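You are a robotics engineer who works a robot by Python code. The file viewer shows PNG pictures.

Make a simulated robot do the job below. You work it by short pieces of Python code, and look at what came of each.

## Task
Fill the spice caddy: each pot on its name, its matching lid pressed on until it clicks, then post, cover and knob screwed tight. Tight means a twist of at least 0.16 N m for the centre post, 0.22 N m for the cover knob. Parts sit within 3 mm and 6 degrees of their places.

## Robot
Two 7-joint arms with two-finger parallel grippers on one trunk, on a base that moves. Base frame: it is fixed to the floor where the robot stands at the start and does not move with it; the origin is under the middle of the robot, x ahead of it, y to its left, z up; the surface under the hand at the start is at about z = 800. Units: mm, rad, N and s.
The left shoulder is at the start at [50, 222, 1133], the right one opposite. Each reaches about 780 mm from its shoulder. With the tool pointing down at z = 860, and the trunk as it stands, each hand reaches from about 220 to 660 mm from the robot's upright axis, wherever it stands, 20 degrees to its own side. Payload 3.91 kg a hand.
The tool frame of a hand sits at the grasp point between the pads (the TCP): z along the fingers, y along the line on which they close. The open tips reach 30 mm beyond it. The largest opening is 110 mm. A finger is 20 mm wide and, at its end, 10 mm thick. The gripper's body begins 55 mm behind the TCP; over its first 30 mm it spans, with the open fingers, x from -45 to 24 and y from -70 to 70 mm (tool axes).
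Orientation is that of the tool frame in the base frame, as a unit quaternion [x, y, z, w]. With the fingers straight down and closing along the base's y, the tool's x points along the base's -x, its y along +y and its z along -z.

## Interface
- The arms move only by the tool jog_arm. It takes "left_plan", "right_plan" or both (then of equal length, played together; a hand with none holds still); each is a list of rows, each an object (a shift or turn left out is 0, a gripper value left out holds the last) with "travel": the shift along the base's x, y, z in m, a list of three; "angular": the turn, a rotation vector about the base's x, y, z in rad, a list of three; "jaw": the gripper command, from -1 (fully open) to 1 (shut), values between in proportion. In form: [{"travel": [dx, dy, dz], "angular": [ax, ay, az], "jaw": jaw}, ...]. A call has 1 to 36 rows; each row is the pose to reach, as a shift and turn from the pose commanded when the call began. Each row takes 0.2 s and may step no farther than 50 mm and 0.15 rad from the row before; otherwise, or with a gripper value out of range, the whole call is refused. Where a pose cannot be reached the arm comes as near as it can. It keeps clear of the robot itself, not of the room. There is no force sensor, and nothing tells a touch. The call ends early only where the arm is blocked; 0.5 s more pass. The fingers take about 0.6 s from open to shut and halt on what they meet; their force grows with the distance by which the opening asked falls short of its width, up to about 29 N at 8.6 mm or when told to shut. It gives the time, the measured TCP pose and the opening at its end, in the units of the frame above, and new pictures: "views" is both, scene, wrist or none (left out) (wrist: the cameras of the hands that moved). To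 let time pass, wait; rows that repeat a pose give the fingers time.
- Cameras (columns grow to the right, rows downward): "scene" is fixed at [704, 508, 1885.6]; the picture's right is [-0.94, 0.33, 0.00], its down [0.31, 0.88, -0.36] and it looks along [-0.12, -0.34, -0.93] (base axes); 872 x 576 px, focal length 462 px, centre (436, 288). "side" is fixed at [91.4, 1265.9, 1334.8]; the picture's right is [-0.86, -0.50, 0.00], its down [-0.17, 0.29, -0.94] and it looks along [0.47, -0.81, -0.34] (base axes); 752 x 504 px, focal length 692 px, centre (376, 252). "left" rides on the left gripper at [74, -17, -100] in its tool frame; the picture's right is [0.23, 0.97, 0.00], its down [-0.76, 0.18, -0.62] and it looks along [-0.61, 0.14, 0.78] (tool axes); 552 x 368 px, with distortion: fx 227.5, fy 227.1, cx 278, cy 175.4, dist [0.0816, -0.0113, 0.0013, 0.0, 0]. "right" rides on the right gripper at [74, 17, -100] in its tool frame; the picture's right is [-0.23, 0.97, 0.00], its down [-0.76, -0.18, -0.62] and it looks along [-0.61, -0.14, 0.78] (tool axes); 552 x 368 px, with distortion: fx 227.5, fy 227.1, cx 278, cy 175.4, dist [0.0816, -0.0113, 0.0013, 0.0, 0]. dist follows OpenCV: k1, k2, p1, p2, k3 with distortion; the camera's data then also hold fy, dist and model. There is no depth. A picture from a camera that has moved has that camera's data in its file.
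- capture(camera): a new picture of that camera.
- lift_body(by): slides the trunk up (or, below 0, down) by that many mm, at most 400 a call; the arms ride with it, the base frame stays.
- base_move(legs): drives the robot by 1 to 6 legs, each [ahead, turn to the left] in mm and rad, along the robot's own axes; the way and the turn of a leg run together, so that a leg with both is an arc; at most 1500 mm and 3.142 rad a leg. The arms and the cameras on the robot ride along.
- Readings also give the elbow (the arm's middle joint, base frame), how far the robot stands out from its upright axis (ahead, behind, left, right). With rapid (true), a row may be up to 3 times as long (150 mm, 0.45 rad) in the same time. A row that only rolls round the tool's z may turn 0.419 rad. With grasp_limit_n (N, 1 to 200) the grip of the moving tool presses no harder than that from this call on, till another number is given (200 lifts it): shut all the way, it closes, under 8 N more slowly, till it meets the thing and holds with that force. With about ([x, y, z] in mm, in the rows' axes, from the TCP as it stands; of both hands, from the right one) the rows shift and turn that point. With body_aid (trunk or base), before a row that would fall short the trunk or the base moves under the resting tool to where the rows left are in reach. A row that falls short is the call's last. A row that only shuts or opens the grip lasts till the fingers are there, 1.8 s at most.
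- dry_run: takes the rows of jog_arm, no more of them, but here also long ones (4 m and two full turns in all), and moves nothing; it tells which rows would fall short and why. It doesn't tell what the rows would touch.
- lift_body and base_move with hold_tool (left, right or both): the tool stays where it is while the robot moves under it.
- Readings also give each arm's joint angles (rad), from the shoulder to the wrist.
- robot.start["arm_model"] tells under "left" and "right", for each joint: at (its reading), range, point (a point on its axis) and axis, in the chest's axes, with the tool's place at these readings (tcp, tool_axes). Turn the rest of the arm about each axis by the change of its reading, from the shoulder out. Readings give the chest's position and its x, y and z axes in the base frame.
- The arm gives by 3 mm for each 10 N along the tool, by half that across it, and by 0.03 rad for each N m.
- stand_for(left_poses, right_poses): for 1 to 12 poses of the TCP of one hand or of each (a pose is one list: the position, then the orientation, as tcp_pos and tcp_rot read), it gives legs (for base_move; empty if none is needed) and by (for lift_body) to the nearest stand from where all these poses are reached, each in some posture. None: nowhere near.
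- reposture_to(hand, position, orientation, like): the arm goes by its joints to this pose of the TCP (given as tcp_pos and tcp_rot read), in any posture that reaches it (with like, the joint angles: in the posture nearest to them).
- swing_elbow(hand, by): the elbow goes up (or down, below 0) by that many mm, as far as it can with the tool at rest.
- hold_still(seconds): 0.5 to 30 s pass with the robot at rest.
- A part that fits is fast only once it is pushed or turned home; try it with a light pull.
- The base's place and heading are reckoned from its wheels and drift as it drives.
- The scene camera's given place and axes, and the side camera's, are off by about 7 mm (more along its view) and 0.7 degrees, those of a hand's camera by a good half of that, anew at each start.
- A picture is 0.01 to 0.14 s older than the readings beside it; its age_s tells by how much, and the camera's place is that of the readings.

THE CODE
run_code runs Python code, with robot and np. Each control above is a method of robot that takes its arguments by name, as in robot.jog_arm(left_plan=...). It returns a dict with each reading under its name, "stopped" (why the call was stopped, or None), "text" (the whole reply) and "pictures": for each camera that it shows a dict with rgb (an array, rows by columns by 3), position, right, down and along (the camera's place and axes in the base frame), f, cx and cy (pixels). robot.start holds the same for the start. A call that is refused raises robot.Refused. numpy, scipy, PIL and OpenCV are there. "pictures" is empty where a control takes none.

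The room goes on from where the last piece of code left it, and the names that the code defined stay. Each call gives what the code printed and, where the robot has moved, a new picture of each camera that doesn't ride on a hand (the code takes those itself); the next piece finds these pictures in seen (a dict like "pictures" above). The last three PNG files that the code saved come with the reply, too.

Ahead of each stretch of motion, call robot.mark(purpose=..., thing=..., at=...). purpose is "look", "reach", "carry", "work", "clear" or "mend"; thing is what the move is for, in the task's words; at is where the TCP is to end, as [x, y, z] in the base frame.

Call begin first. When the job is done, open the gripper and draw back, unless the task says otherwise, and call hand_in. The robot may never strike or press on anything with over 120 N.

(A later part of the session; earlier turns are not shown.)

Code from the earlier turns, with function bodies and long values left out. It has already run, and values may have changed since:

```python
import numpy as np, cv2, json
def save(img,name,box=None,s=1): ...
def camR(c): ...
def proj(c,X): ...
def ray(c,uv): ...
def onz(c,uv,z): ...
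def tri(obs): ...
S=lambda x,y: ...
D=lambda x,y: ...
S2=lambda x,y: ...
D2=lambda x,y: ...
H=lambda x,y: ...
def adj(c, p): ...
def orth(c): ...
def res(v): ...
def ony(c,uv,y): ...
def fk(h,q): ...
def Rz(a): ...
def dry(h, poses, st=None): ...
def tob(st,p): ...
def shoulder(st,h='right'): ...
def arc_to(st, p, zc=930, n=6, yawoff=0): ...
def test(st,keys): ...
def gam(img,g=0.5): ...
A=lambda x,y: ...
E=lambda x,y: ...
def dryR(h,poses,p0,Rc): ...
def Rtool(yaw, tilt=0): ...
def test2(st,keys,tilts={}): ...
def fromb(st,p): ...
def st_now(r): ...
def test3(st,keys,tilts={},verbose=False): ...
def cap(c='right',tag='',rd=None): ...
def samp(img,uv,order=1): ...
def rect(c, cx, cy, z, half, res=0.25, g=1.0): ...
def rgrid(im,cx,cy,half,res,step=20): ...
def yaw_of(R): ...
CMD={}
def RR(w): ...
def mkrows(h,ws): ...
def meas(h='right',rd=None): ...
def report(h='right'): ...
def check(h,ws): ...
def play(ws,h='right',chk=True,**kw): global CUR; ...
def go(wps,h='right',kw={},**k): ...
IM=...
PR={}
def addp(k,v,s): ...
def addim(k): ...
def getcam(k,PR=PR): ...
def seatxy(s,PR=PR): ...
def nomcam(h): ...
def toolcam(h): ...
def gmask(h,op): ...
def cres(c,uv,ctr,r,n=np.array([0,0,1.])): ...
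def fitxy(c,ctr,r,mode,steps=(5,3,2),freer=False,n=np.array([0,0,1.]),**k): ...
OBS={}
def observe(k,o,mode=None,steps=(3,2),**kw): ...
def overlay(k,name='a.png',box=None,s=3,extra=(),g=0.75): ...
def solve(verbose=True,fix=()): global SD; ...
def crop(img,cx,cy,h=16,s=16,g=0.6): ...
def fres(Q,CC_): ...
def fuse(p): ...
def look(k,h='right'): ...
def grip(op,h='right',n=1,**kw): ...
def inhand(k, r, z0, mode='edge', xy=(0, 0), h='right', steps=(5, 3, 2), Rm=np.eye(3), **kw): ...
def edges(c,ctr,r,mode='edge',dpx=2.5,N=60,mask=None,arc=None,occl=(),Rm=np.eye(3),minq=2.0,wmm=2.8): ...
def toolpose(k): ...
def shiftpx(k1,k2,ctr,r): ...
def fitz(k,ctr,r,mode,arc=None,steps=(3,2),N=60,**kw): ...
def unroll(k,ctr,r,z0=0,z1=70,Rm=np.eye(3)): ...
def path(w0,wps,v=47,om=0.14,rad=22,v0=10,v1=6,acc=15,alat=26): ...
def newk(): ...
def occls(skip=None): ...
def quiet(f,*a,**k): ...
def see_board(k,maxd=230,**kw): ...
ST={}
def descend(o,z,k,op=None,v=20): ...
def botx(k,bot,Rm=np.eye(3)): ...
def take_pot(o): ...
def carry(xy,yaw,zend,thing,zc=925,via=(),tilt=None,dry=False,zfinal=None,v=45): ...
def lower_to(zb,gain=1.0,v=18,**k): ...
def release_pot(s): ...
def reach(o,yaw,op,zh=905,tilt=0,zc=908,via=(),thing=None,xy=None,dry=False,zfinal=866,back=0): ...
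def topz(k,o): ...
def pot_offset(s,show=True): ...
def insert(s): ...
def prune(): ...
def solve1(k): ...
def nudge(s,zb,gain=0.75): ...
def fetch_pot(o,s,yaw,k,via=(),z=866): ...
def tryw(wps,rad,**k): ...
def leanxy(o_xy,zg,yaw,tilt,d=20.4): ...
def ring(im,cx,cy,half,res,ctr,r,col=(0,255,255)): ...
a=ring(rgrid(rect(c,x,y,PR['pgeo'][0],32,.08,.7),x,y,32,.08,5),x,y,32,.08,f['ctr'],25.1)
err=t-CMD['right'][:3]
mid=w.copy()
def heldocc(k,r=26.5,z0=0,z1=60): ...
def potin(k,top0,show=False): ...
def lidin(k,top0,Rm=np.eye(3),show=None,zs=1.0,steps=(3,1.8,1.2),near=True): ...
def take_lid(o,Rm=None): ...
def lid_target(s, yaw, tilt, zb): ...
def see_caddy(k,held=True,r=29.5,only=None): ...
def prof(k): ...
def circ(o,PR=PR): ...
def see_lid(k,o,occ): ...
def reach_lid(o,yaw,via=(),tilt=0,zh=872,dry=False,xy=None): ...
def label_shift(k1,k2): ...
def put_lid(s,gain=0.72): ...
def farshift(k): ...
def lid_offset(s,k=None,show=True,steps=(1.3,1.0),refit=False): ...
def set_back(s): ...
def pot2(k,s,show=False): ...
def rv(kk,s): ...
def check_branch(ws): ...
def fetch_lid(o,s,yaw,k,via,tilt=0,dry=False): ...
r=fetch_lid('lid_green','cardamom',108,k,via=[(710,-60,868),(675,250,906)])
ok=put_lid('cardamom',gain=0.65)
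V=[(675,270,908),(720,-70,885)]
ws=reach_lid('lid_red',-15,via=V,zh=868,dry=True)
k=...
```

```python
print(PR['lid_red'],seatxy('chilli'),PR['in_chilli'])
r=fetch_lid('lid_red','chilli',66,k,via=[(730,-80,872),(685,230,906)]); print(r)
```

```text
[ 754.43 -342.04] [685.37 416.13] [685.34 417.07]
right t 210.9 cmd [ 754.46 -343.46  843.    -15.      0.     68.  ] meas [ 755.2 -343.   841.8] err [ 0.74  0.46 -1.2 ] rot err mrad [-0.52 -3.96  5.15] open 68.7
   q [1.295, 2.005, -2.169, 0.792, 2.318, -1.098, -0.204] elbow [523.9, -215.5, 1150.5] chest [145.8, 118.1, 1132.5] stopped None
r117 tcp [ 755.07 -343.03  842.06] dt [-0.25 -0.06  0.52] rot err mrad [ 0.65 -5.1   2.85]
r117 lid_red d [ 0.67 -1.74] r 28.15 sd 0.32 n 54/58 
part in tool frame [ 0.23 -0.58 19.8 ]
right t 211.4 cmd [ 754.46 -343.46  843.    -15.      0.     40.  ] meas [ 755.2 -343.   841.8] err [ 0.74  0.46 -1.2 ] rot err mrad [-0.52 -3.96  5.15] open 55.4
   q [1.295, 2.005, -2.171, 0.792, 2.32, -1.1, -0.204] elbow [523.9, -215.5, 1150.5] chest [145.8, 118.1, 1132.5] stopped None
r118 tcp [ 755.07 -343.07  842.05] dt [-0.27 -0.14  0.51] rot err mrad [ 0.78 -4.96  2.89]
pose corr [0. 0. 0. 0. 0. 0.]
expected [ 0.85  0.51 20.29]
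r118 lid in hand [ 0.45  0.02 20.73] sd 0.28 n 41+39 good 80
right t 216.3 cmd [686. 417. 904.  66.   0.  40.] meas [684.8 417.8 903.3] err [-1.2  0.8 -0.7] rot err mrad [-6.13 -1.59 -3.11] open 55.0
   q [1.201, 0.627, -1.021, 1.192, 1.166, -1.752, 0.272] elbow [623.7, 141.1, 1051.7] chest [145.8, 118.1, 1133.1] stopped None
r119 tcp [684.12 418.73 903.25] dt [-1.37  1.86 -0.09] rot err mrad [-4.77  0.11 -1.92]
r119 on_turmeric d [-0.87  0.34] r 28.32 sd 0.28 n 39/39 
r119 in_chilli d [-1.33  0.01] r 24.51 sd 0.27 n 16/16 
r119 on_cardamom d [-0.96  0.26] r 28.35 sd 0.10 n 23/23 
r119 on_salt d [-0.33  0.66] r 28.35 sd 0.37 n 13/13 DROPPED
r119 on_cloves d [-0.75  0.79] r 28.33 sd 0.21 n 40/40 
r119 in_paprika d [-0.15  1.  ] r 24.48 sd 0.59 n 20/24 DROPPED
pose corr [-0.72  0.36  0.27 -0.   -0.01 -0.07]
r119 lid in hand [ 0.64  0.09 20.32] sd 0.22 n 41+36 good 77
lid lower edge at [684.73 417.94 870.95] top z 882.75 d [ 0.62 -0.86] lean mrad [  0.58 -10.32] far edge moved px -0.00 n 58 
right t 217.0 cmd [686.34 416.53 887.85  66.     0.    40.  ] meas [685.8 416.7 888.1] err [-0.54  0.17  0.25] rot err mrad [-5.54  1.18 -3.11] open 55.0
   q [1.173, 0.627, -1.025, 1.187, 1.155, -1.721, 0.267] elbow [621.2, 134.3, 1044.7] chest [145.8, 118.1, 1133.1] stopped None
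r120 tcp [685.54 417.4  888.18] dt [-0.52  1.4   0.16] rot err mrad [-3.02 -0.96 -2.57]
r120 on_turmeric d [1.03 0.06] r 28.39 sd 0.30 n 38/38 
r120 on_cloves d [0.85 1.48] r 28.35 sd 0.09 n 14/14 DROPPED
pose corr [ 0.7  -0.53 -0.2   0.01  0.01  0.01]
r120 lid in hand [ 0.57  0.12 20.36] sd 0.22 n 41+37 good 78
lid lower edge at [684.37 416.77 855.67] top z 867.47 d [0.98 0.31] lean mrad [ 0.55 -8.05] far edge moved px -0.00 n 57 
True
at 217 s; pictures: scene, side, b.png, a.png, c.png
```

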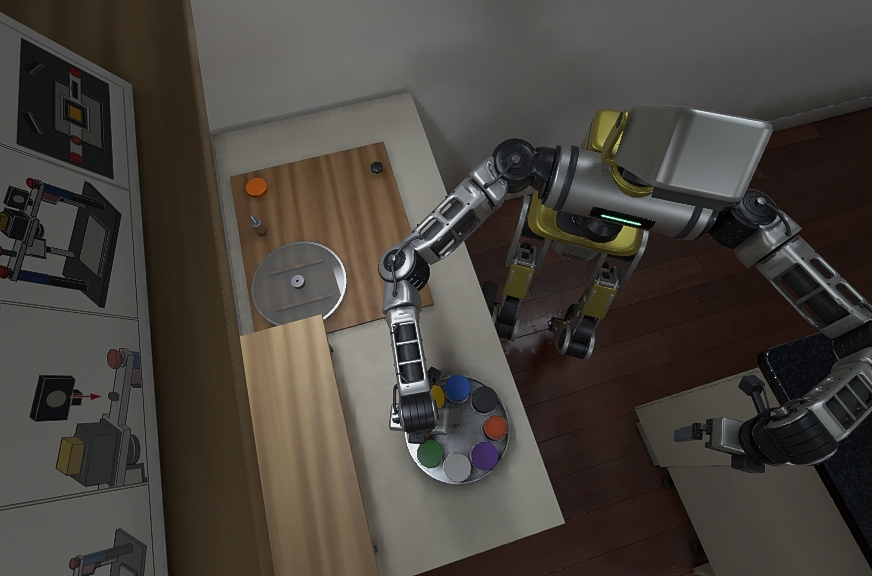

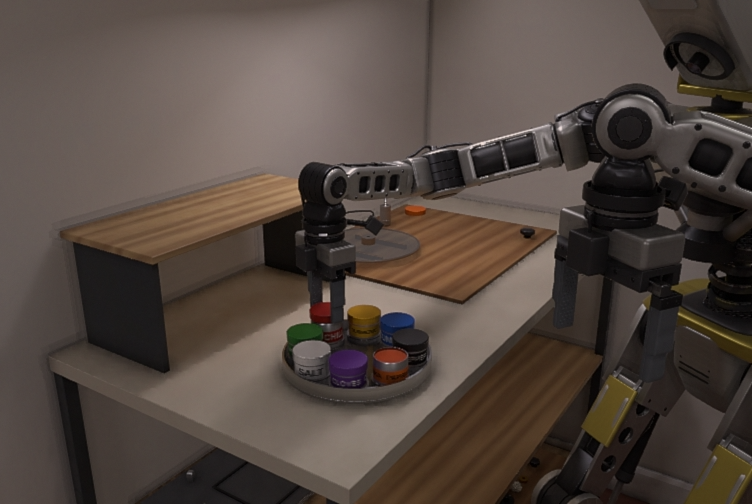

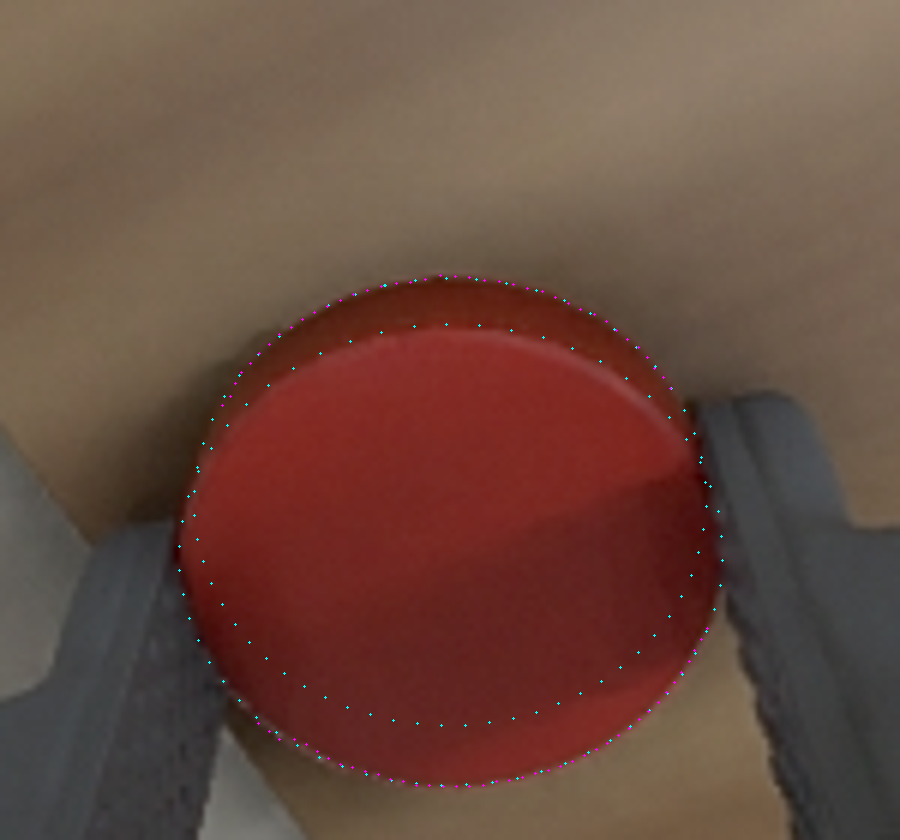

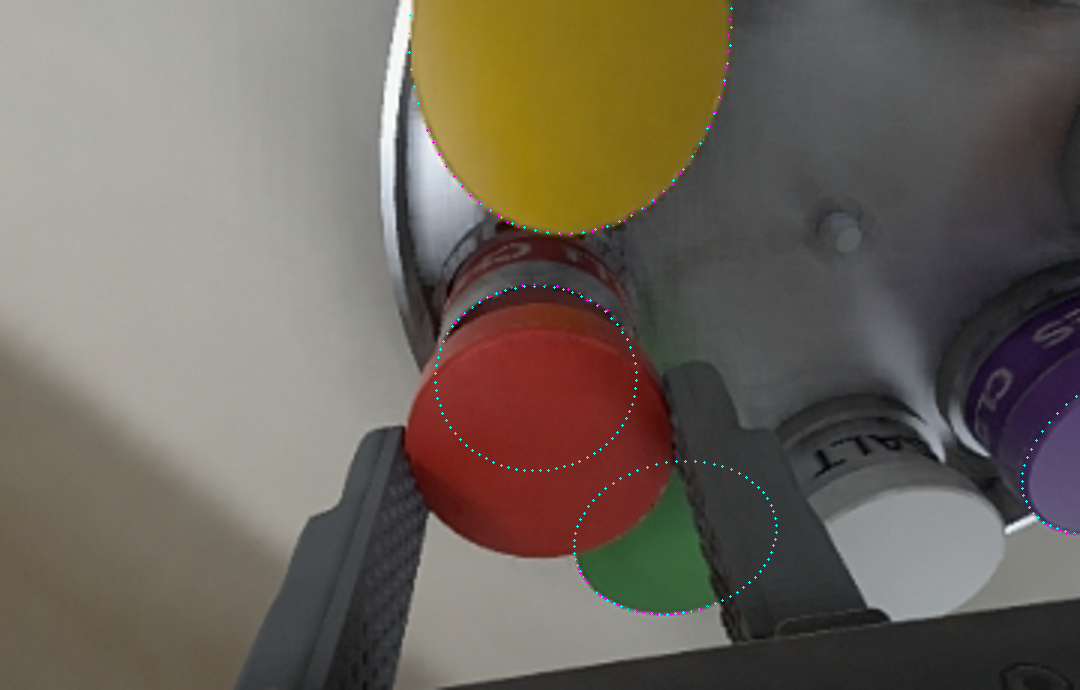

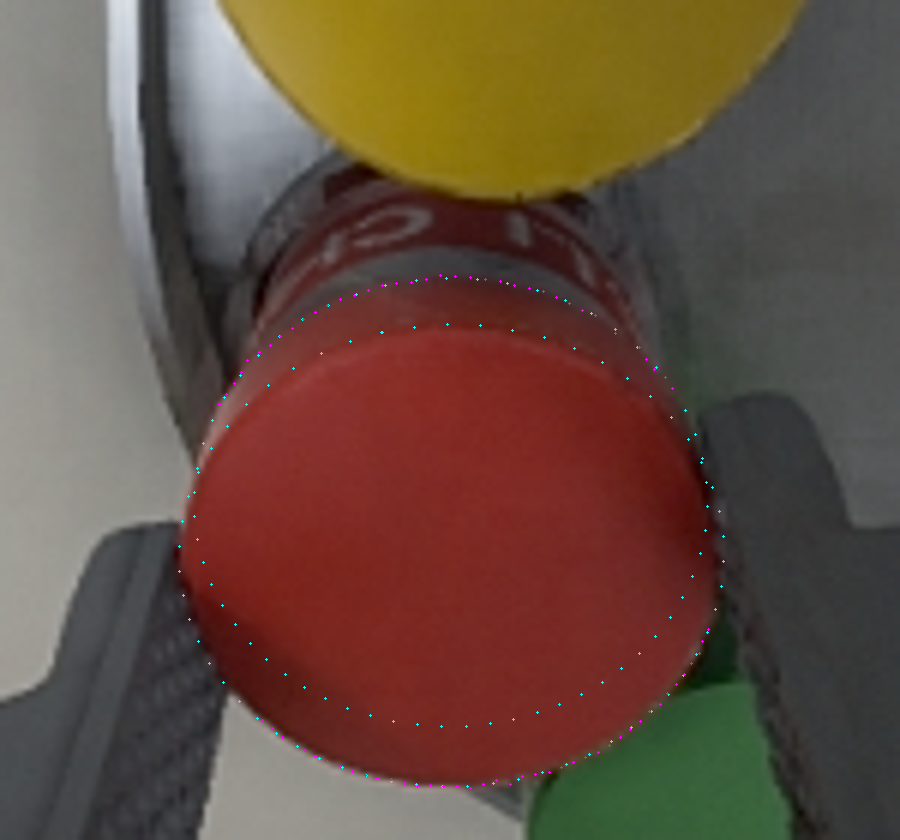

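```python
ok=put_lid('chilli',gain=0.45); print(ok)
```

```text
right t 218.2 cmd [686.78 416.67 873.38  66.     0.    40.  ] meas [686.2 416.2 874.9] err [-0.58 -0.47  1.52] rot err mrad [-1.09  1.68 -5.88] open 55.0
   q [1.152, 0.621, -1.028, 1.168, 1.145, -1.691, 0.255] elbow [619.6, 137.7, 1039.9] chest [145.4, 117.9, 1133.1] stopped None
r121 tcp [686.41 417.38 874.86] dt [ 0.43  2.36 -0.09] rot err mrad [-3.27 -0.17 -3.02]
r121 on_turmeric d [ 0.66 -0.33] r 28.36 sd 0.34 n 36/37 
pose corr [ 0.65 -0.06 -0.04  0.    0.01  0.01]
r121 lid in hand [ 0.78  0.14 20.14] sd 0.34 n 41+26 good 67
lid lower edge at [685.56 417.1  842.53] top z 854.33 d [-0.22 -0.02] lean mrad [-0.07 -8.16] far edge moved px 0.20 n 58 
right t 219.1 cmd [686.78 416.67 865.38  66.     0.    40.  ] meas [686.  416.1 874.7] err [-0.78 -0.57  9.32] rot err mrad [-0.59 -2.77 -4.2 ] open 55.0
   q [1.148, 0.62, -1.026, 1.164, 1.141, -1.688, 0.253] elbow [622.9, 136.6, 1040.7] chest [143.3, 116.1, 1131.7] stopped None
r122 tcp [685.63 416.48 874.44] dt [-0.74  0.76 -0.53] rot err mrad [ 1.66 -1.57 -2.86]
r122 on_turmeric d [-0.05 -1.05] r 28.35 sd 0.26 n 38/38 
pose corr [ 0.51  0.72  0.25 -0.02  0.01  0.01]
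r122 lid in hand [ 0.82  0.11 20.1 ] sd 0.35 n 41+27 good 68
lid lower edge at [685.44 416.93 842.39] top z 854.19 d [-0.1   0.15] lean mrad [ 1.57 -3.  ] far edge moved px -0.00 n 58 
right t 220.3 cmd [686.78 416.67 878.98  66.     0.    40.  ] meas [684.8 415.1 878.6] err [-1.98 -1.57 -0.38] rot err mrad [-2.77  0.59 -4.2 ] open 55.0
   q [1.155, 0.621, -1.023, 1.175, 1.145, -1.703, 0.258] elbow [621.6, 136.3, 1043.9] chest [144.4, 116.5, 1132.0] stopped None
r123 tcp [685.77 416.12 878.27] dt [ 1.95  2.03 -0.67] rot err mrad [-5.38 -1.2  -3.31]
r123 on_turmeric d [ 0.33 -1.25] r 28.36 sd 0.26 n 36/38 
pose corr [ 0.89  0.64  0.2  -0.02  0.02  0.01]
r123 lid in hand [ 0.77  0.14 20.12] sd 0.32 n 41+24 good 65
lid lower edge at [685.2  416.5  846.21] top z 858.01 d [0.14 0.58] lean mrad [ 1.04 -9.96] far edge moved px 0.20 n 58 
lid rose 3.8 mm; label shift in the hand view (corr, dx, dy px) [ 0.76  0.25 -0.4 ]
True
at 220 s; pictures: scene, side, c.png, a.png
```

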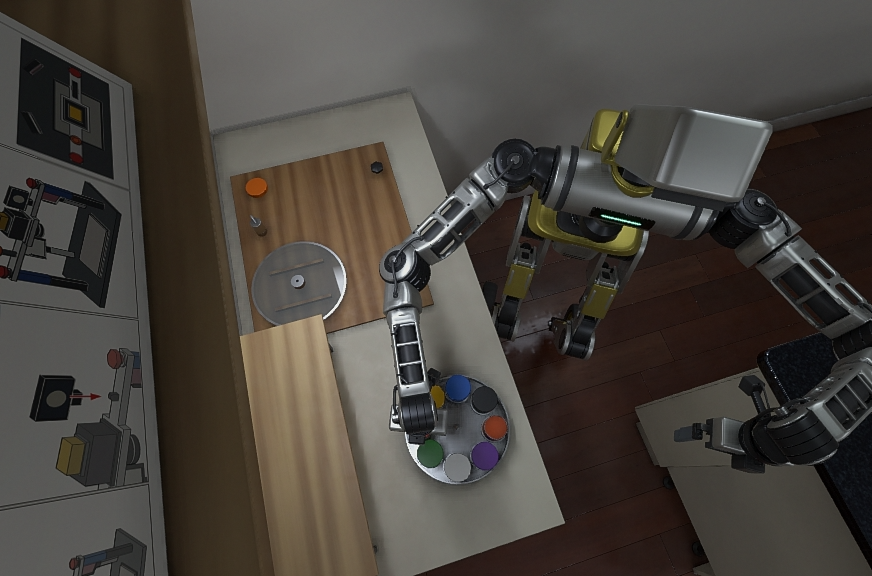

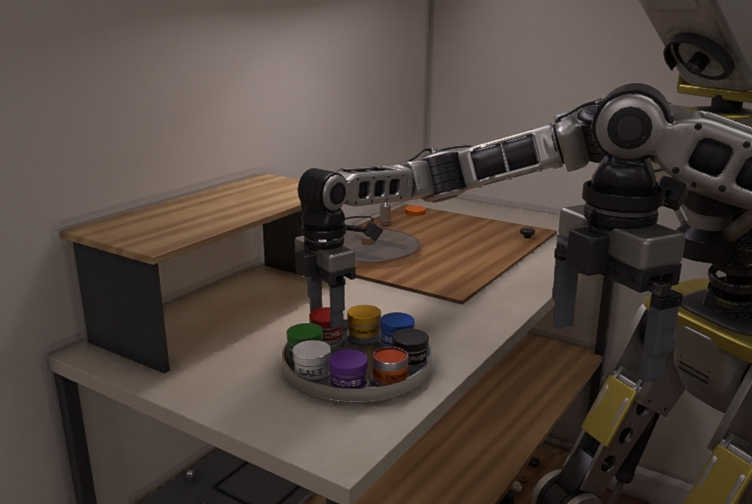

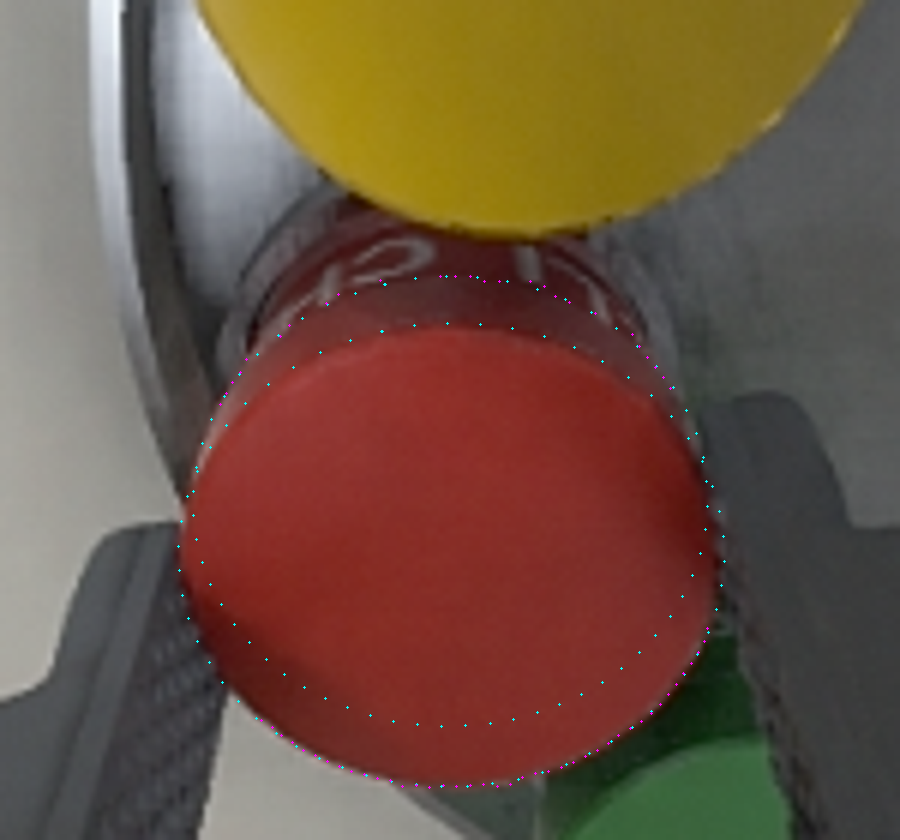

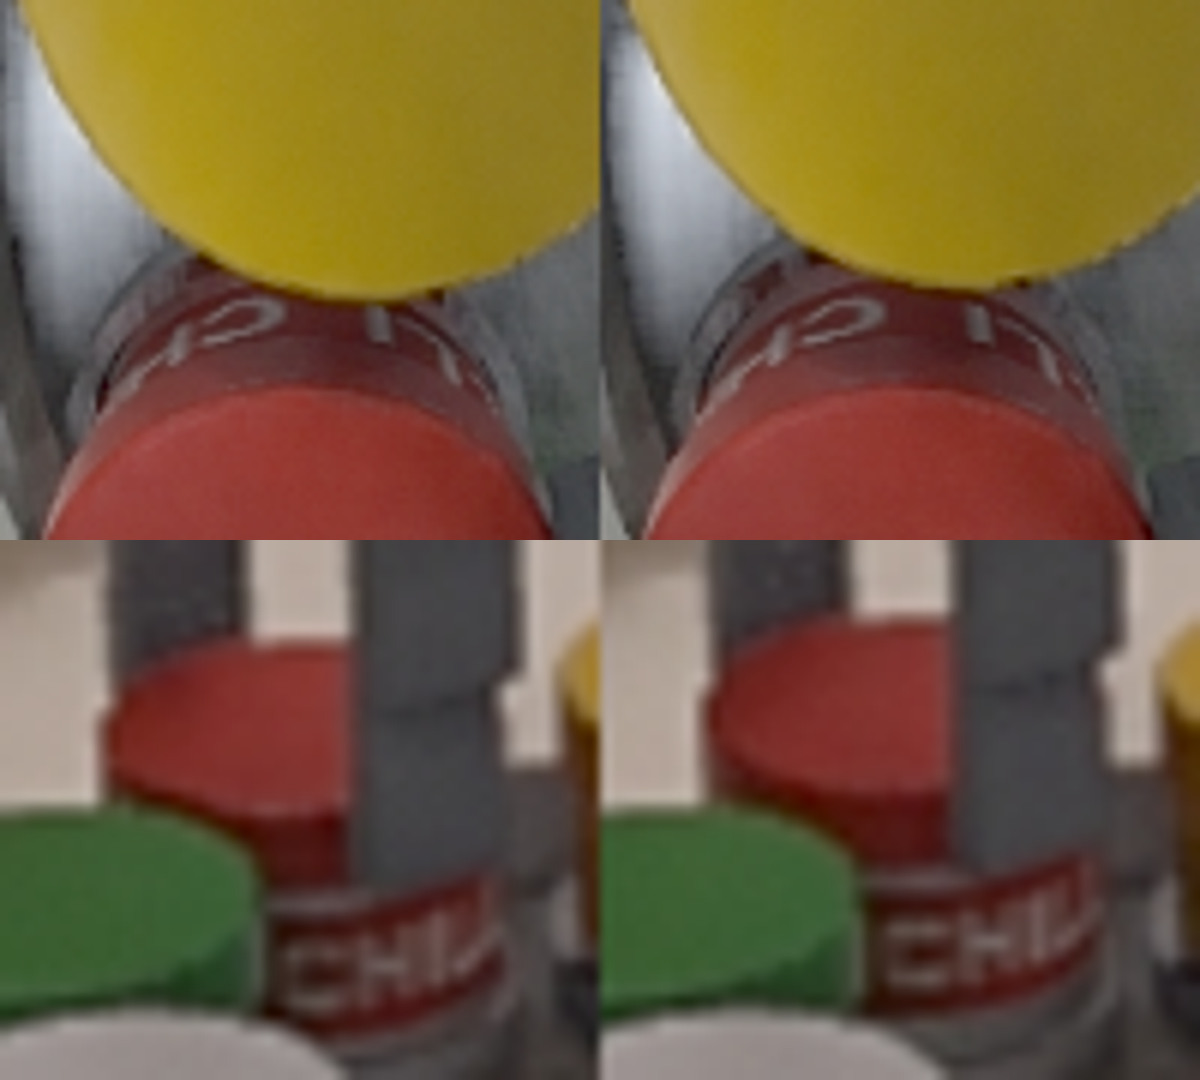

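```python
set_back('chilli')
def orange_pose(tilt,yaw,zlow,h=10.,xy=None,op=70):
    # TCP so that the lowest (sharp) pad corner is at zlow and the lid axis is h ahead of the TCP
    t=np.radians(tilt); a=np.radians(yaw); xy=PR['lid_orange'] if xy is None else xy
    return np.r_[xy-h*np.array([np.cos(a),np.sin(a)]),zlow+30*np.cos(t)+10*np.sin(t),yaw,tilt,op]
w=CMD['right']
for tilt in (24,27,30,33,36):
    g=orange_pose(tilt,-33,811.8,h=26*np.sin(np.radians(tilt))-6*np.cos(np.radians(tilt))+1); hv=g.copy(); hv[2]+=26; hv[:2]-=8*np.array([np.cos(np.radians(-33)),np.sin(np.radians(-33))])
    ws=path(w,[[w[0],w[1],910,*w[3:]],[680,230,908,40,5,70],[770,-130,895,-15,tilt*.7,70],hv],rad=[14,150,150,20],acc=12,v1=4)
    print(tilt,g,len(ws),check('right',ws+[g]))
```

```text
right t 221.4 cmd [686.78 416.67 874.97  66.     0.    68.  ] meas [686.6 417.6 875.4] err [-0.18  0.93  0.43] rot err mrad [-2.77  0.59 -4.2 ] open 68.0
   q [1.15, 0.62, -1.025, 1.171, 1.141, -1.696, 0.257] elbow [621.1, 140.7, 1039.5] chest [144.3, 116.4, 1132.1] stopped None
r124 tcp [686.45 417.48 875.02] dt [-0.31 -0.25 -0.77] rot err mrad [-4.26  0.27 -3.14]
r124 on_turmeric d [ 0.86 -0.09] r 28.37 sd 0.34 n 37/37 
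r124 on_chilli d [1.14 0.53] r 28.33 sd 0.15 n 40/40 
pose corr [ 0.7  -0.5   0.29  0.03  0.    0.02]
ogeo [853.44] +- [0.31]
on_chilli [685.57 416.95] +- [0.23 0.21]
off seat [0.2  0.85]
24 [ 905.28 -322.34  843.27  -33.     24.     70.  ] 22 every row is in reach
27 [ 904.13 -321.6   843.07  -33.     27.     70.  ] 22 every row is in reach
30 [ 903.01 -320.86  842.78  -33.     30.     70.  ] 22 every row is in reach
33 [ 901.89 -320.14  842.41  -33.     33.     70.  ] 22 every row is in reach
36 [ 900.8  -319.43  841.95  -33.     36.     70.  ] 22 every row is in reach
at 221 s; pictures: scene, side
```

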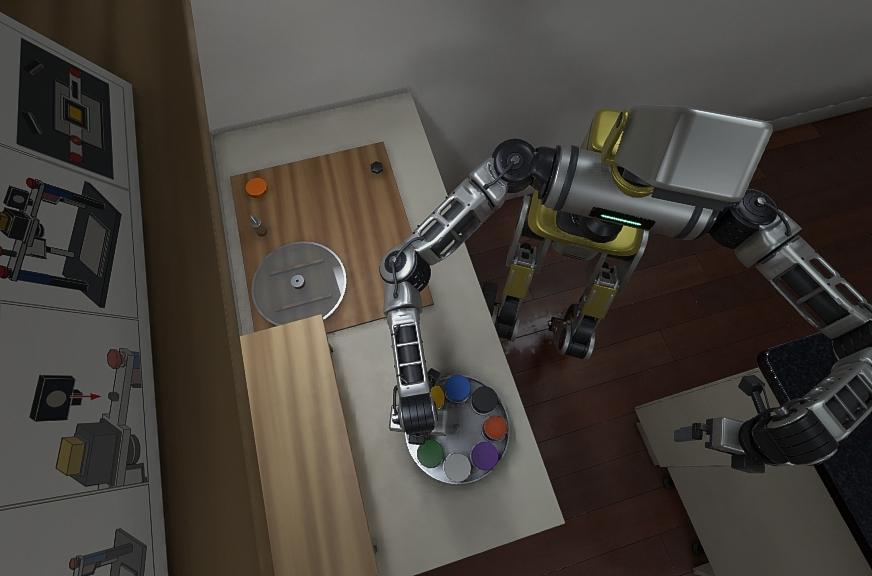

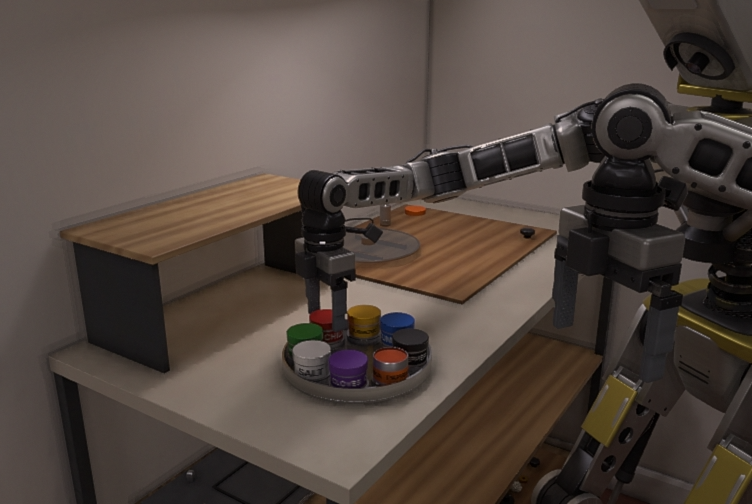

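```python
am=robot.start['arm_model']['right']
print(am if len(str(am))<2500 else str(am)[:2500])
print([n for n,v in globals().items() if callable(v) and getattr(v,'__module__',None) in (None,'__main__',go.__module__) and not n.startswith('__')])
for tilt in (15,18,21):
    g=orange_pose(tilt,-33,811.8,h=26*np.sin(np.radians(tilt))-6*np.cos(np.radians(tilt))+1); hv=g.copy(); hv[2]+=26; hv[:2]-=8*np.array([np.cos(np.radians(-33)),np.sin(np.radians(-33))])
    ws=path(w,[[w[0],w[1],910,*w[3:]],[680,230,908,40,5,70],[770,-130,895,-15,tilt*.7,70],hv],rad=[14,150,150,20],acc=12,v1=4)
    print(tilt,g,len(ws),check('right',ws+[g]))
```

```text
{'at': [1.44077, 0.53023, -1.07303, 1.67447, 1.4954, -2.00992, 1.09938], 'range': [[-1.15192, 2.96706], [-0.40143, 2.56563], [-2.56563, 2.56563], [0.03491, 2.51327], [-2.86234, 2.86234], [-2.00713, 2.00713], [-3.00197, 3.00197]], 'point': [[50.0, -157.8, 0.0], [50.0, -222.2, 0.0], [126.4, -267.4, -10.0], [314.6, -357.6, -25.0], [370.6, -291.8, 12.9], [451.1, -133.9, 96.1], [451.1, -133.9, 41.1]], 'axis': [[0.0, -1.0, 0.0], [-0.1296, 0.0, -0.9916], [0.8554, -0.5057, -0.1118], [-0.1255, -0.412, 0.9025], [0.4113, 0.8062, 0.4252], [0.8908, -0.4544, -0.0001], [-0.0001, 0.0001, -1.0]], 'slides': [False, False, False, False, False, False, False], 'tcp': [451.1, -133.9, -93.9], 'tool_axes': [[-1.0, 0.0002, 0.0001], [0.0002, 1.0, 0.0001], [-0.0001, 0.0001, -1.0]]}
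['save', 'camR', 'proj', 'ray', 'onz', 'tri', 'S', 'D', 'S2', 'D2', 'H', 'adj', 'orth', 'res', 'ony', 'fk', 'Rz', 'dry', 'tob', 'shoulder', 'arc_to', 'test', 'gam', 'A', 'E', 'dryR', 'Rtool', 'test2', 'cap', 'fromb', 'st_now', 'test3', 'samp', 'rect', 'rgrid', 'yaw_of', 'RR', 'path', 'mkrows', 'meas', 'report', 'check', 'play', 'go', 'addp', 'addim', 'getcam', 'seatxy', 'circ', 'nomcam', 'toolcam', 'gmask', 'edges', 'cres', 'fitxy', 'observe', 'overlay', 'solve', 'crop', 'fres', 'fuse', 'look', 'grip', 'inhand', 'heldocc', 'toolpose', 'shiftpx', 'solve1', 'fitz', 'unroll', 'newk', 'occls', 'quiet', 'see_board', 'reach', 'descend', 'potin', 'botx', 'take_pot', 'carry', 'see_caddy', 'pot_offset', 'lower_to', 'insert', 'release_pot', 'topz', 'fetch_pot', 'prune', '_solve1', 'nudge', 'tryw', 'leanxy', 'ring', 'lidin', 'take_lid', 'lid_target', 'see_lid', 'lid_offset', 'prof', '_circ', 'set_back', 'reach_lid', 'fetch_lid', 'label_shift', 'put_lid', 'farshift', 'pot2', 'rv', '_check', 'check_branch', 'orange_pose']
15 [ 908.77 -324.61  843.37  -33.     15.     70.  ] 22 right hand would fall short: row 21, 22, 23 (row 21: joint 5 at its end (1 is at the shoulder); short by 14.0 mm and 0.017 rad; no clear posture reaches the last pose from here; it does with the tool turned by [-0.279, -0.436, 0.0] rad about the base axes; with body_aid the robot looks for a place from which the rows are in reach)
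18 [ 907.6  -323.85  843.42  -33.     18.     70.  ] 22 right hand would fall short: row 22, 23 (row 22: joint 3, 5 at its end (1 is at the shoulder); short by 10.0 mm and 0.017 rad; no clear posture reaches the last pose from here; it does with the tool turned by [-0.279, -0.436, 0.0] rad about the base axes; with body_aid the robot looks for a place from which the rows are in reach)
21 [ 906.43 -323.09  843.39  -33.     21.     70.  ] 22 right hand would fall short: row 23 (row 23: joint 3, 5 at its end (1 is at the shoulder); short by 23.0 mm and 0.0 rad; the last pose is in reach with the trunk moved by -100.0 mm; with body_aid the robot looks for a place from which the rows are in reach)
at 221 s; pictures: scene, side
```

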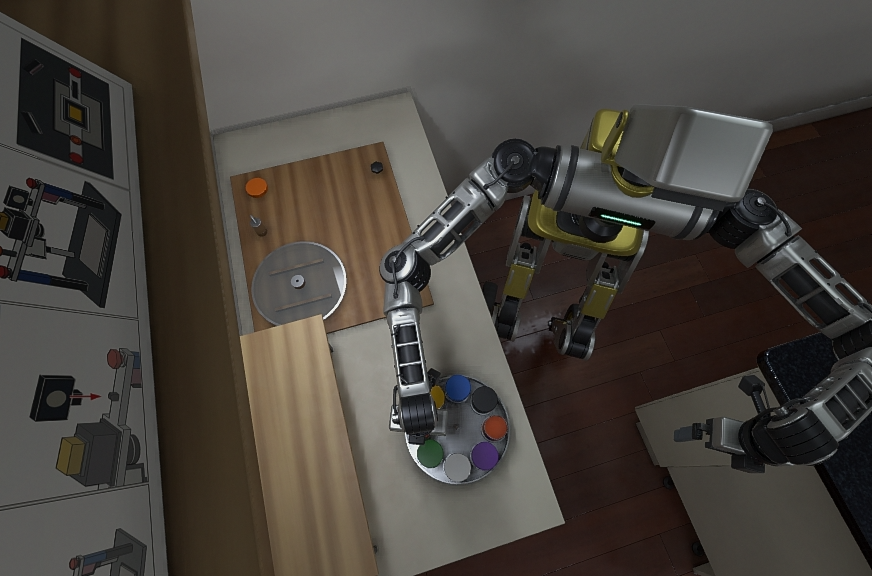

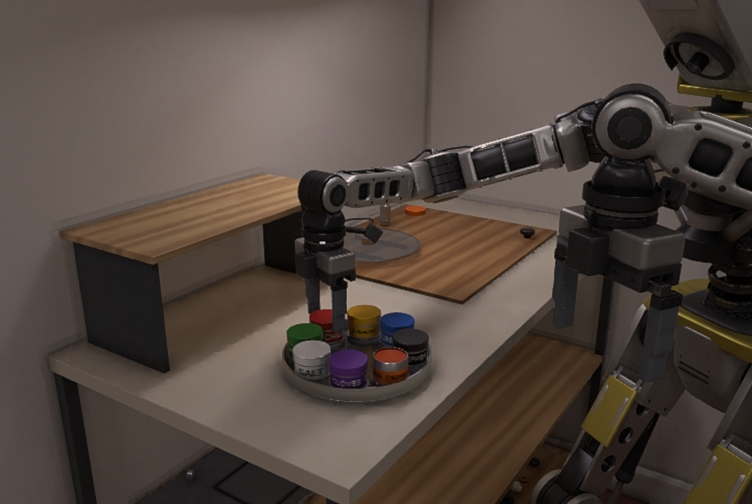

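```python
TILT=32; YO=-33; HO=26*np.sin(np.radians(TILT))-6*np.cos(np.radians(TILT))+1.3
g=orange_pose(TILT,YO,811.8,h=HO); hv=g.copy(); hv[2]+=26; hv[:2]-=4*np.array([np.cos(np.radians(YO)),np.sin(np.radians(YO))]); hv[5]=72
w=CMD['right']
ws=path(w,[[w[0],w[1],910,*w[3:]],[680,230,908,40,5,70],[760,-130,893,-15,TILT*.7,72],hv],rad=[14,150,150,20],acc=12,v1=4)
robot.mark(purpose='reach',thing='orange lid (paprika)',at=[float(x) for x in g[:3]])
play(ws); k=newk(); look(k); see_board(k); solve(False); t,Rt=toolpose(k)
print(g,HO,PR['lid_orange'],'part in tool frame',Rt.T@(circ('lid_orange')[0]-t),'seen' if (k,'lid_orange') in OBS else 'NOT SEEN'); overlay(k,'b.png',(0,0,552,368),2)
```

```text
right t 226.3 cmd [ 898.66 -318.04  868.54  -33.     32.     72.  ] meas [ 899.6 -317.6  868. ] err [ 0.94  0.44 -0.54] rot err mrad [ 1.03  4.46 -4.22] open 70.8
   q [1.105, 1.827, -1.988, 0.801, 2.035, -0.572, 0.511] elbow [568.7, -178.2, 1152.0] chest [144.2, 116.4, 1132.3] stopped None
r125 tcp [ 899.37 -317.3   867.46] dt [-0.45  0.61 -1.09] rot err mrad [ 1.52  4.17 -2.47]
r125 lid_orange d [ 0.4  -0.89] r 28.38 sd 0.20 n 60/60 
[ 902.01 -320.22  842.54  -33.     32.     70.  ] 9.989612293124772 [ 910.31 -325.68] part in tool frame [12.1  -1.31 45.56] seen
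at 226 s; pictures: scene, side, b.png
```

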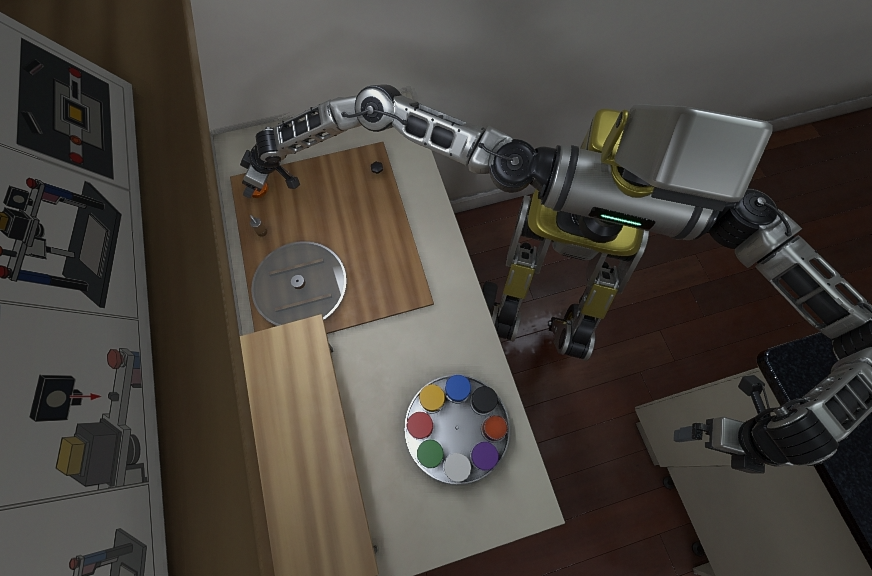

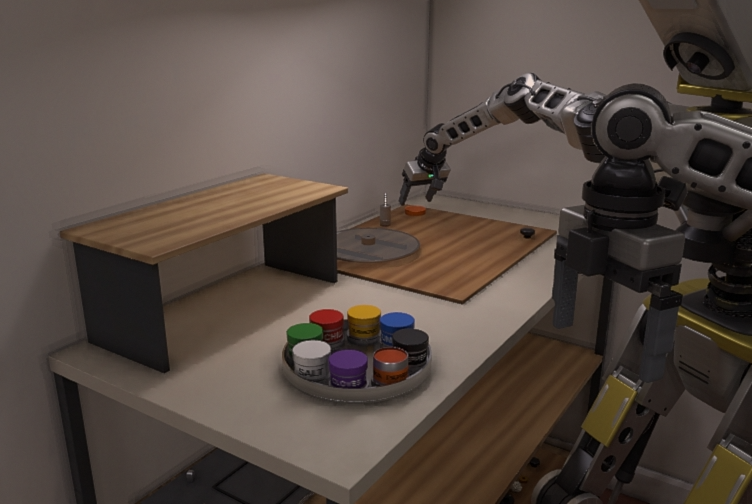

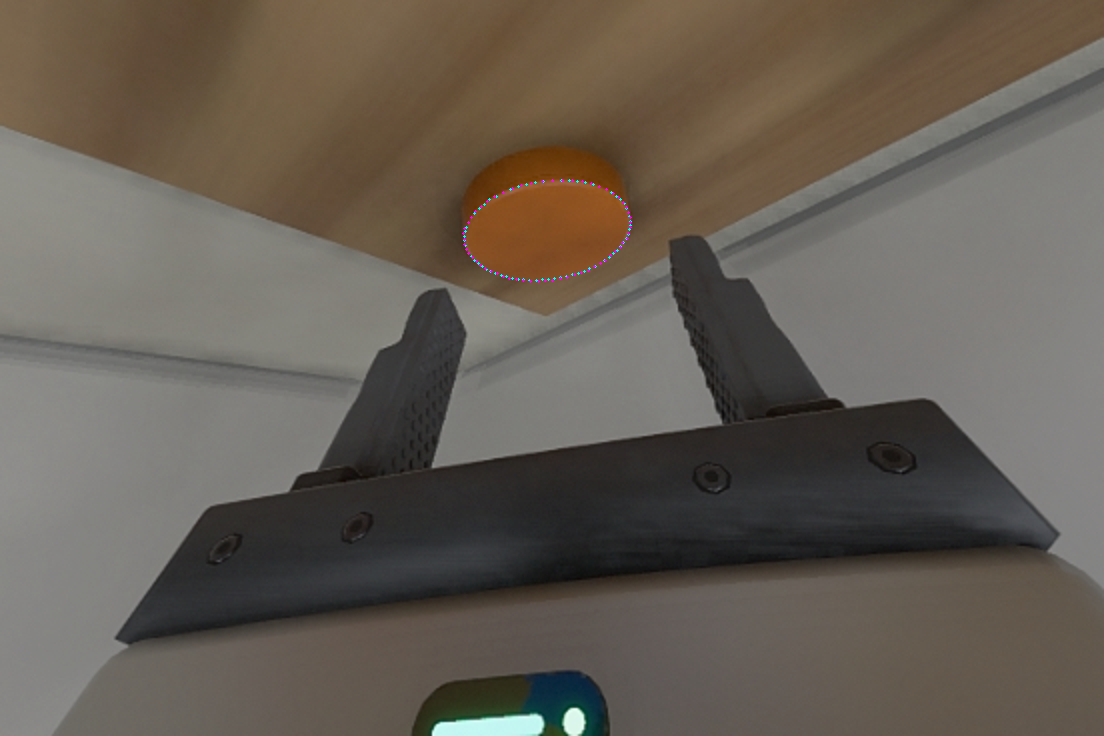

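```python
c=dict(toolcam('right'),rgb=IM[k]['rgb']); op=IM[k]['op']
outs=[]
for sgn in (-1,1):
    xs=np.arange(-20,20,0.08); zs=np.arange(-10,40,0.08); X,Z=np.meshgrid(xs,zs)
    P=np.c_[X.ravel(),np.full(X.size,sgn*op/2),Z.ravel()]; u=proj(c,P).reshape(*X.shape,2).astype(np.float32)
    im=cv2.remap(gam(c['rgb'],.6),u[...,0]-.5,u[...,1]-.5,cv2.INTER_CUBIC)
    for x in(-10,0,10): cv2.line(im,(int((x+20)/.08),0),(int((x+20)/.08),im.shape[0]),(0,255,255),1)
    for z in(0,10,20,30): cv2.line(im,(0,int((z+10)/.08)),(im.shape[1],int((z+10)/.08)),(0,255,255),1)
    outs.append(im)
save(np.hstack(outs),'a.png')
```

```text
at 226 s; pictures: a.png
```

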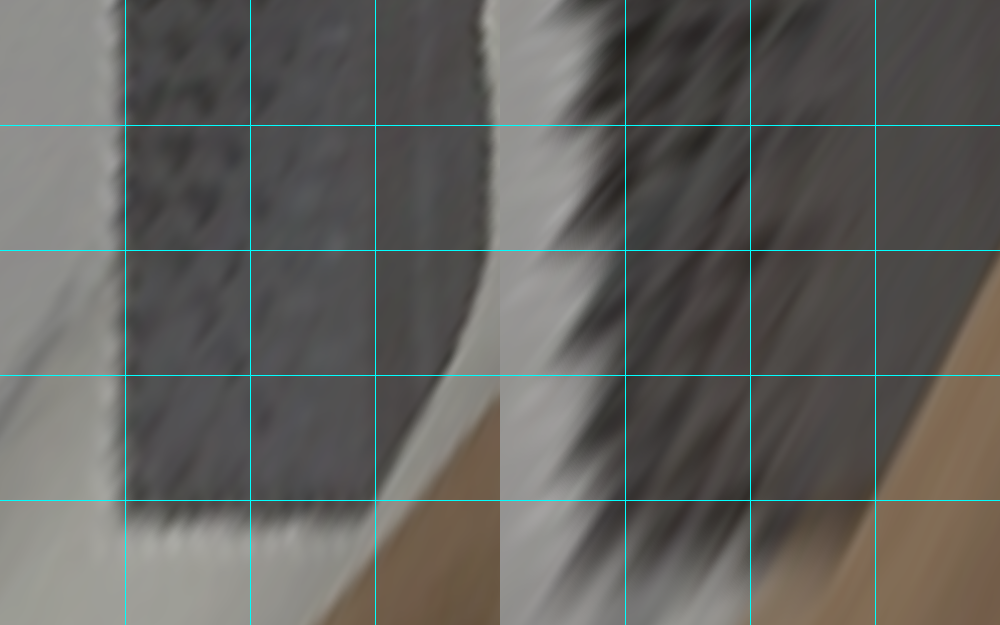

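```python
t,Rt=toolpose(k); err=t-CMD['right'][:3]
g=orange_pose(TILT,YO,812.4,h=9.5,op=68); g[:2]-=0.6*err[:2]; mid=g.copy(); mid[2]+=13
go([mid,g],v=20,rad=8)
k=newk(); look(k); see_board(k); solve(False); t,Rt=toolpose(k)
dd=PR['lid_orange']-t[:2]; a=np.radians(YO); print('ahead',dd@[np.cos(a),np.sin(a)],'left',dd@[-np.sin(a),np.cos(a)],'tcp',t,'corner z',(t+Rt@[10,0,30.5])[2])
overlay(k,'b.png',(150,20,400,220),4)
```

```text
Traceback (most recent call last):
  File "code91", line 1, in <module>
    t,Rt=toolpose(k); err=t-CMD['right'][:3]
         ~~~~~~~~^^^
  File "code26", line 3, in toolpose
    c=getcam(k); tc=toolcam(IM[k]['cam']); Rt=camR(c).T@camR(tc); return c['position']-Rt@tc['position'],Rt
                    ~~~~~~~^^^^^^^^^^^^^^
  File "code19", line 38, in toolcam
    def toolcam(h): return adj(nomcam(h),PR['he_'+h])
                               ~~~~~~^^^
  File "code19", line 37, in nomcam
    return orth(dict(P[h],position=MOUNT*[1,s,1],right=np.array([-.2283*s,.9736,0]),down=np.array([-.7614,-.1786*s,-.6232]),along=np.array([-.6067,-.1423*s,.7821])))
                     ~^^^
IndexError: only integers, slices (`:`), ellipsis (`...`), numpy.newaxis (`None`) and integer or boolean arrays are valid indices
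at 226 s; pictures: none, as the robot has not moved
```

```python
P=robot.start['pictures']
tc_=toolcam('right')
for q in c:
    if q!='rgb': print(q, c[q], tc_.get(q))
print(list(P.keys()))
print(toolpose(k))
```

```text
position [  77.06   17.32 -100.55] [  77.06   17.32 -100.55]
right [-0.23  0.97  0.  ] [-0.23  0.97  0.  ]
down [-0.76 -0.18 -0.62] [-0.76 -0.18 -0.62]
along [-0.61 -0.15  0.78] [-0.61 -0.15  0.78]
f 227.5 227.5
cx 278.0 278.0
cy 175.4 175.4
fy 227.1 227.1
dist [ 0.08 -0.01  0.    0.    0.  ] [ 0.08 -0.01  0.    0.    0.  ]
model radial radial
age_s 0.101 0.101
['scene', 'right', 'left', 'side']
(array([ 899.6 , -317.08,  866.94]), array([[-0.71,  0.55,  0.44],
       [ 0.46,  0.84, -0.29],
       [-0.53, -0.  , -0.85]]))
at 226 s; pictures: none, as the robot has not moved
```

```python
t,Rt=toolpose(k); err=t-CMD['right'][:3]
g=orange_pose(TILT,YO,812.4,h=9.5,op=68); g[:2]-=0.6*err[:2]; mid=g.copy(); mid[2]+=13
go([mid,g],v=20,rad=8)
k=newk(); look(k); see_board(k); solve(False); t,Rt=toolpose(k)
def rel(xy,t,yaw):
    dd=np.array(xy[:2])-t[:2]; a=np.radians(yaw); return np.array([dd@[np.cos(a),np.sin(a)],dd@[-np.sin(a),np.cos(a)]])
print('ahead, left',rel(PR['lid_orange'],t,YO),'tcp',t,'corner z',(t+Rt@[10,0,30.5])[2])
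overlay(k,'b.png',(150,20,400,220),4)
```

```text
right t 227.9 cmd [ 901.77 -321.08  843.14  -33.     32.     68.  ] meas [ 902.3 -320.5  842.6] err [ 0.53  0.58 -0.54] rot err mrad [-1.51  2.64 -5.14] open 68.1
   q [1.232, 1.751, -2.232, 0.702, 2.22, -0.52, 0.41] elbow [581.2, -164.7, 1131.5] chest [144.3, 116.4, 1132.3] stopped None
r126 tcp [ 901.59 -320.65  842.22] dt [-1.42 -0.3  -0.76] rot err mrad [ 0.42  2.49 -3.06]
r126 lid_orange d [0.62 0.19] r 28.13 sd 0.39 n 54/57 
ahead, left [10.09  0.97] tcp [ 901.35 -320.94  842.02] corner z 810.8406732253136
at 228 s; pictures: scene, side, b.png
```

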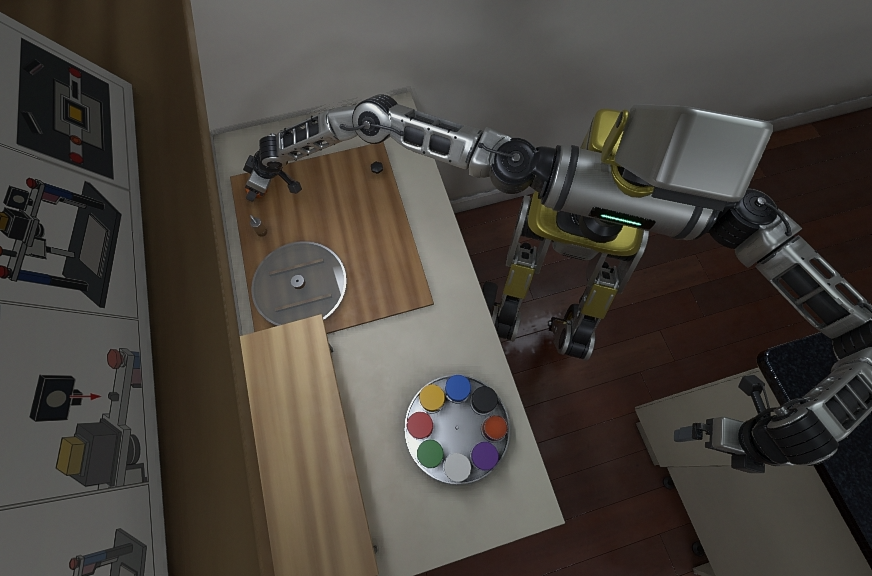

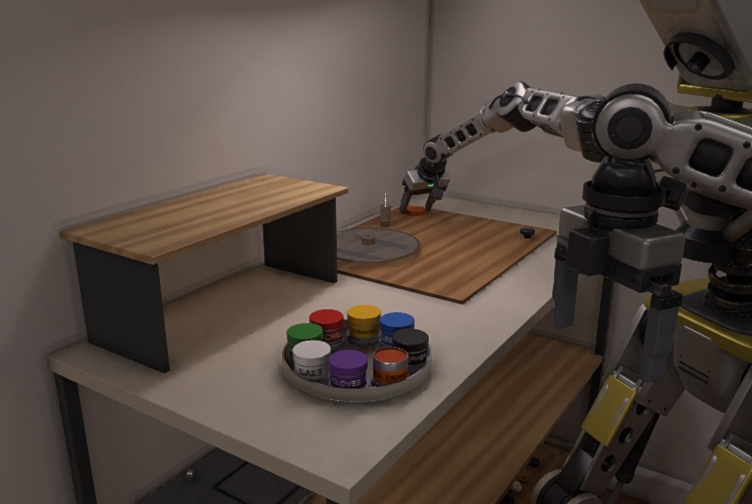

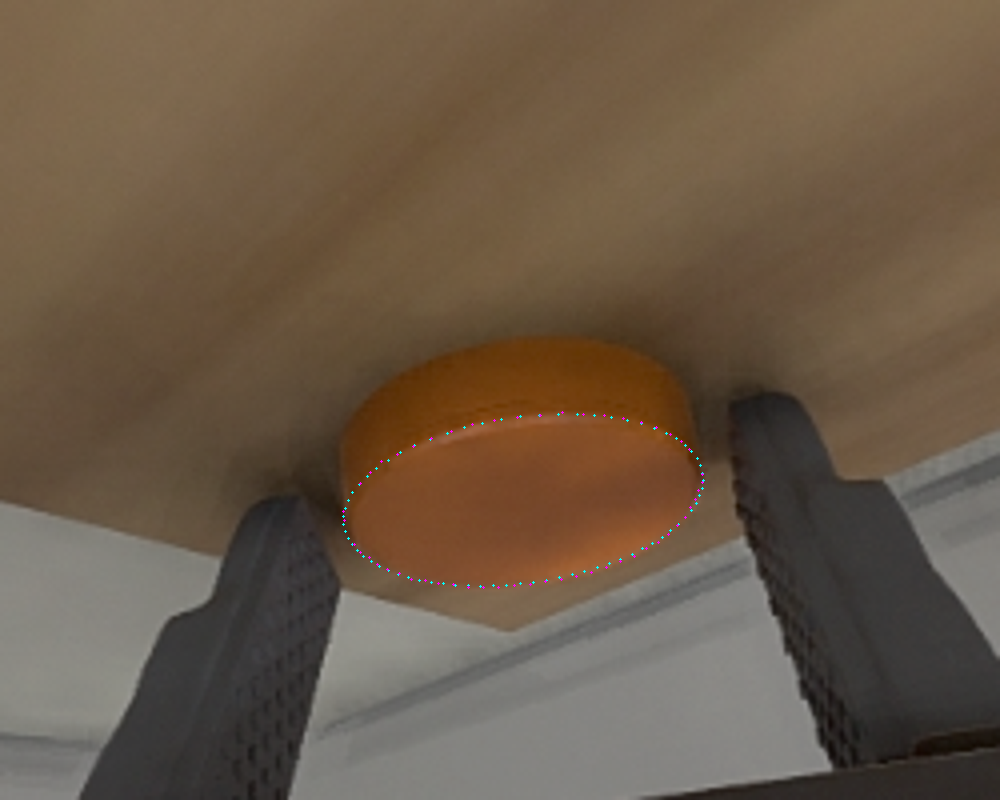

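```python
take_lid('lid_orange'); print(ST['top'],ST['Rm'])
r=fetch_lid('lid_orange','paprika',69,k,via=[(750,-130,884),(615,220,906)],tilt=TILT,dry=True)
```

```text
right t 228.4 cmd [ 901.77 -321.08  843.14  -33.     32.     40.  ] meas [ 902.4 -320.5  842.5] err [ 0.63  0.58 -0.64] rot err mrad [-1.51  2.64 -5.14] open 55.8
   q [1.232, 1.751, -2.234, 0.702, 2.222, -0.52, 0.408] elbow [581.2, -164.7, 1131.5] chest [144.3, 116.4, 1132.3] stopped None
r127 tcp [ 901.69 -320.64  842.11] dt [-1.41 -0.28 -0.77] rot err mrad [ 0.44  2.63 -2.85]
pose corr [0. 0. 0. 0. 0. 0.]
expected [ 2.23  0.58 22.46]
r127 lid in hand [ 2.68  0.26 20.58] sd 0.33 n 40+40 good 80
[ 2.68  0.26 20.58] [[ 0.85  0.    0.53]
 [-0.    1.    0.  ]
 [-0.53 -0.    0.85]]
25 right hand would fall short: row 15 (row 15: joint 4 at its end (1 is at the shoulder); short by 11.0 mm and 0.017 rad; another posture of the arm reaches the last pose; with body_aid the robot looks for a place from which the rows are in reach)
at 228 s; pictures: scene, side, b.png
```

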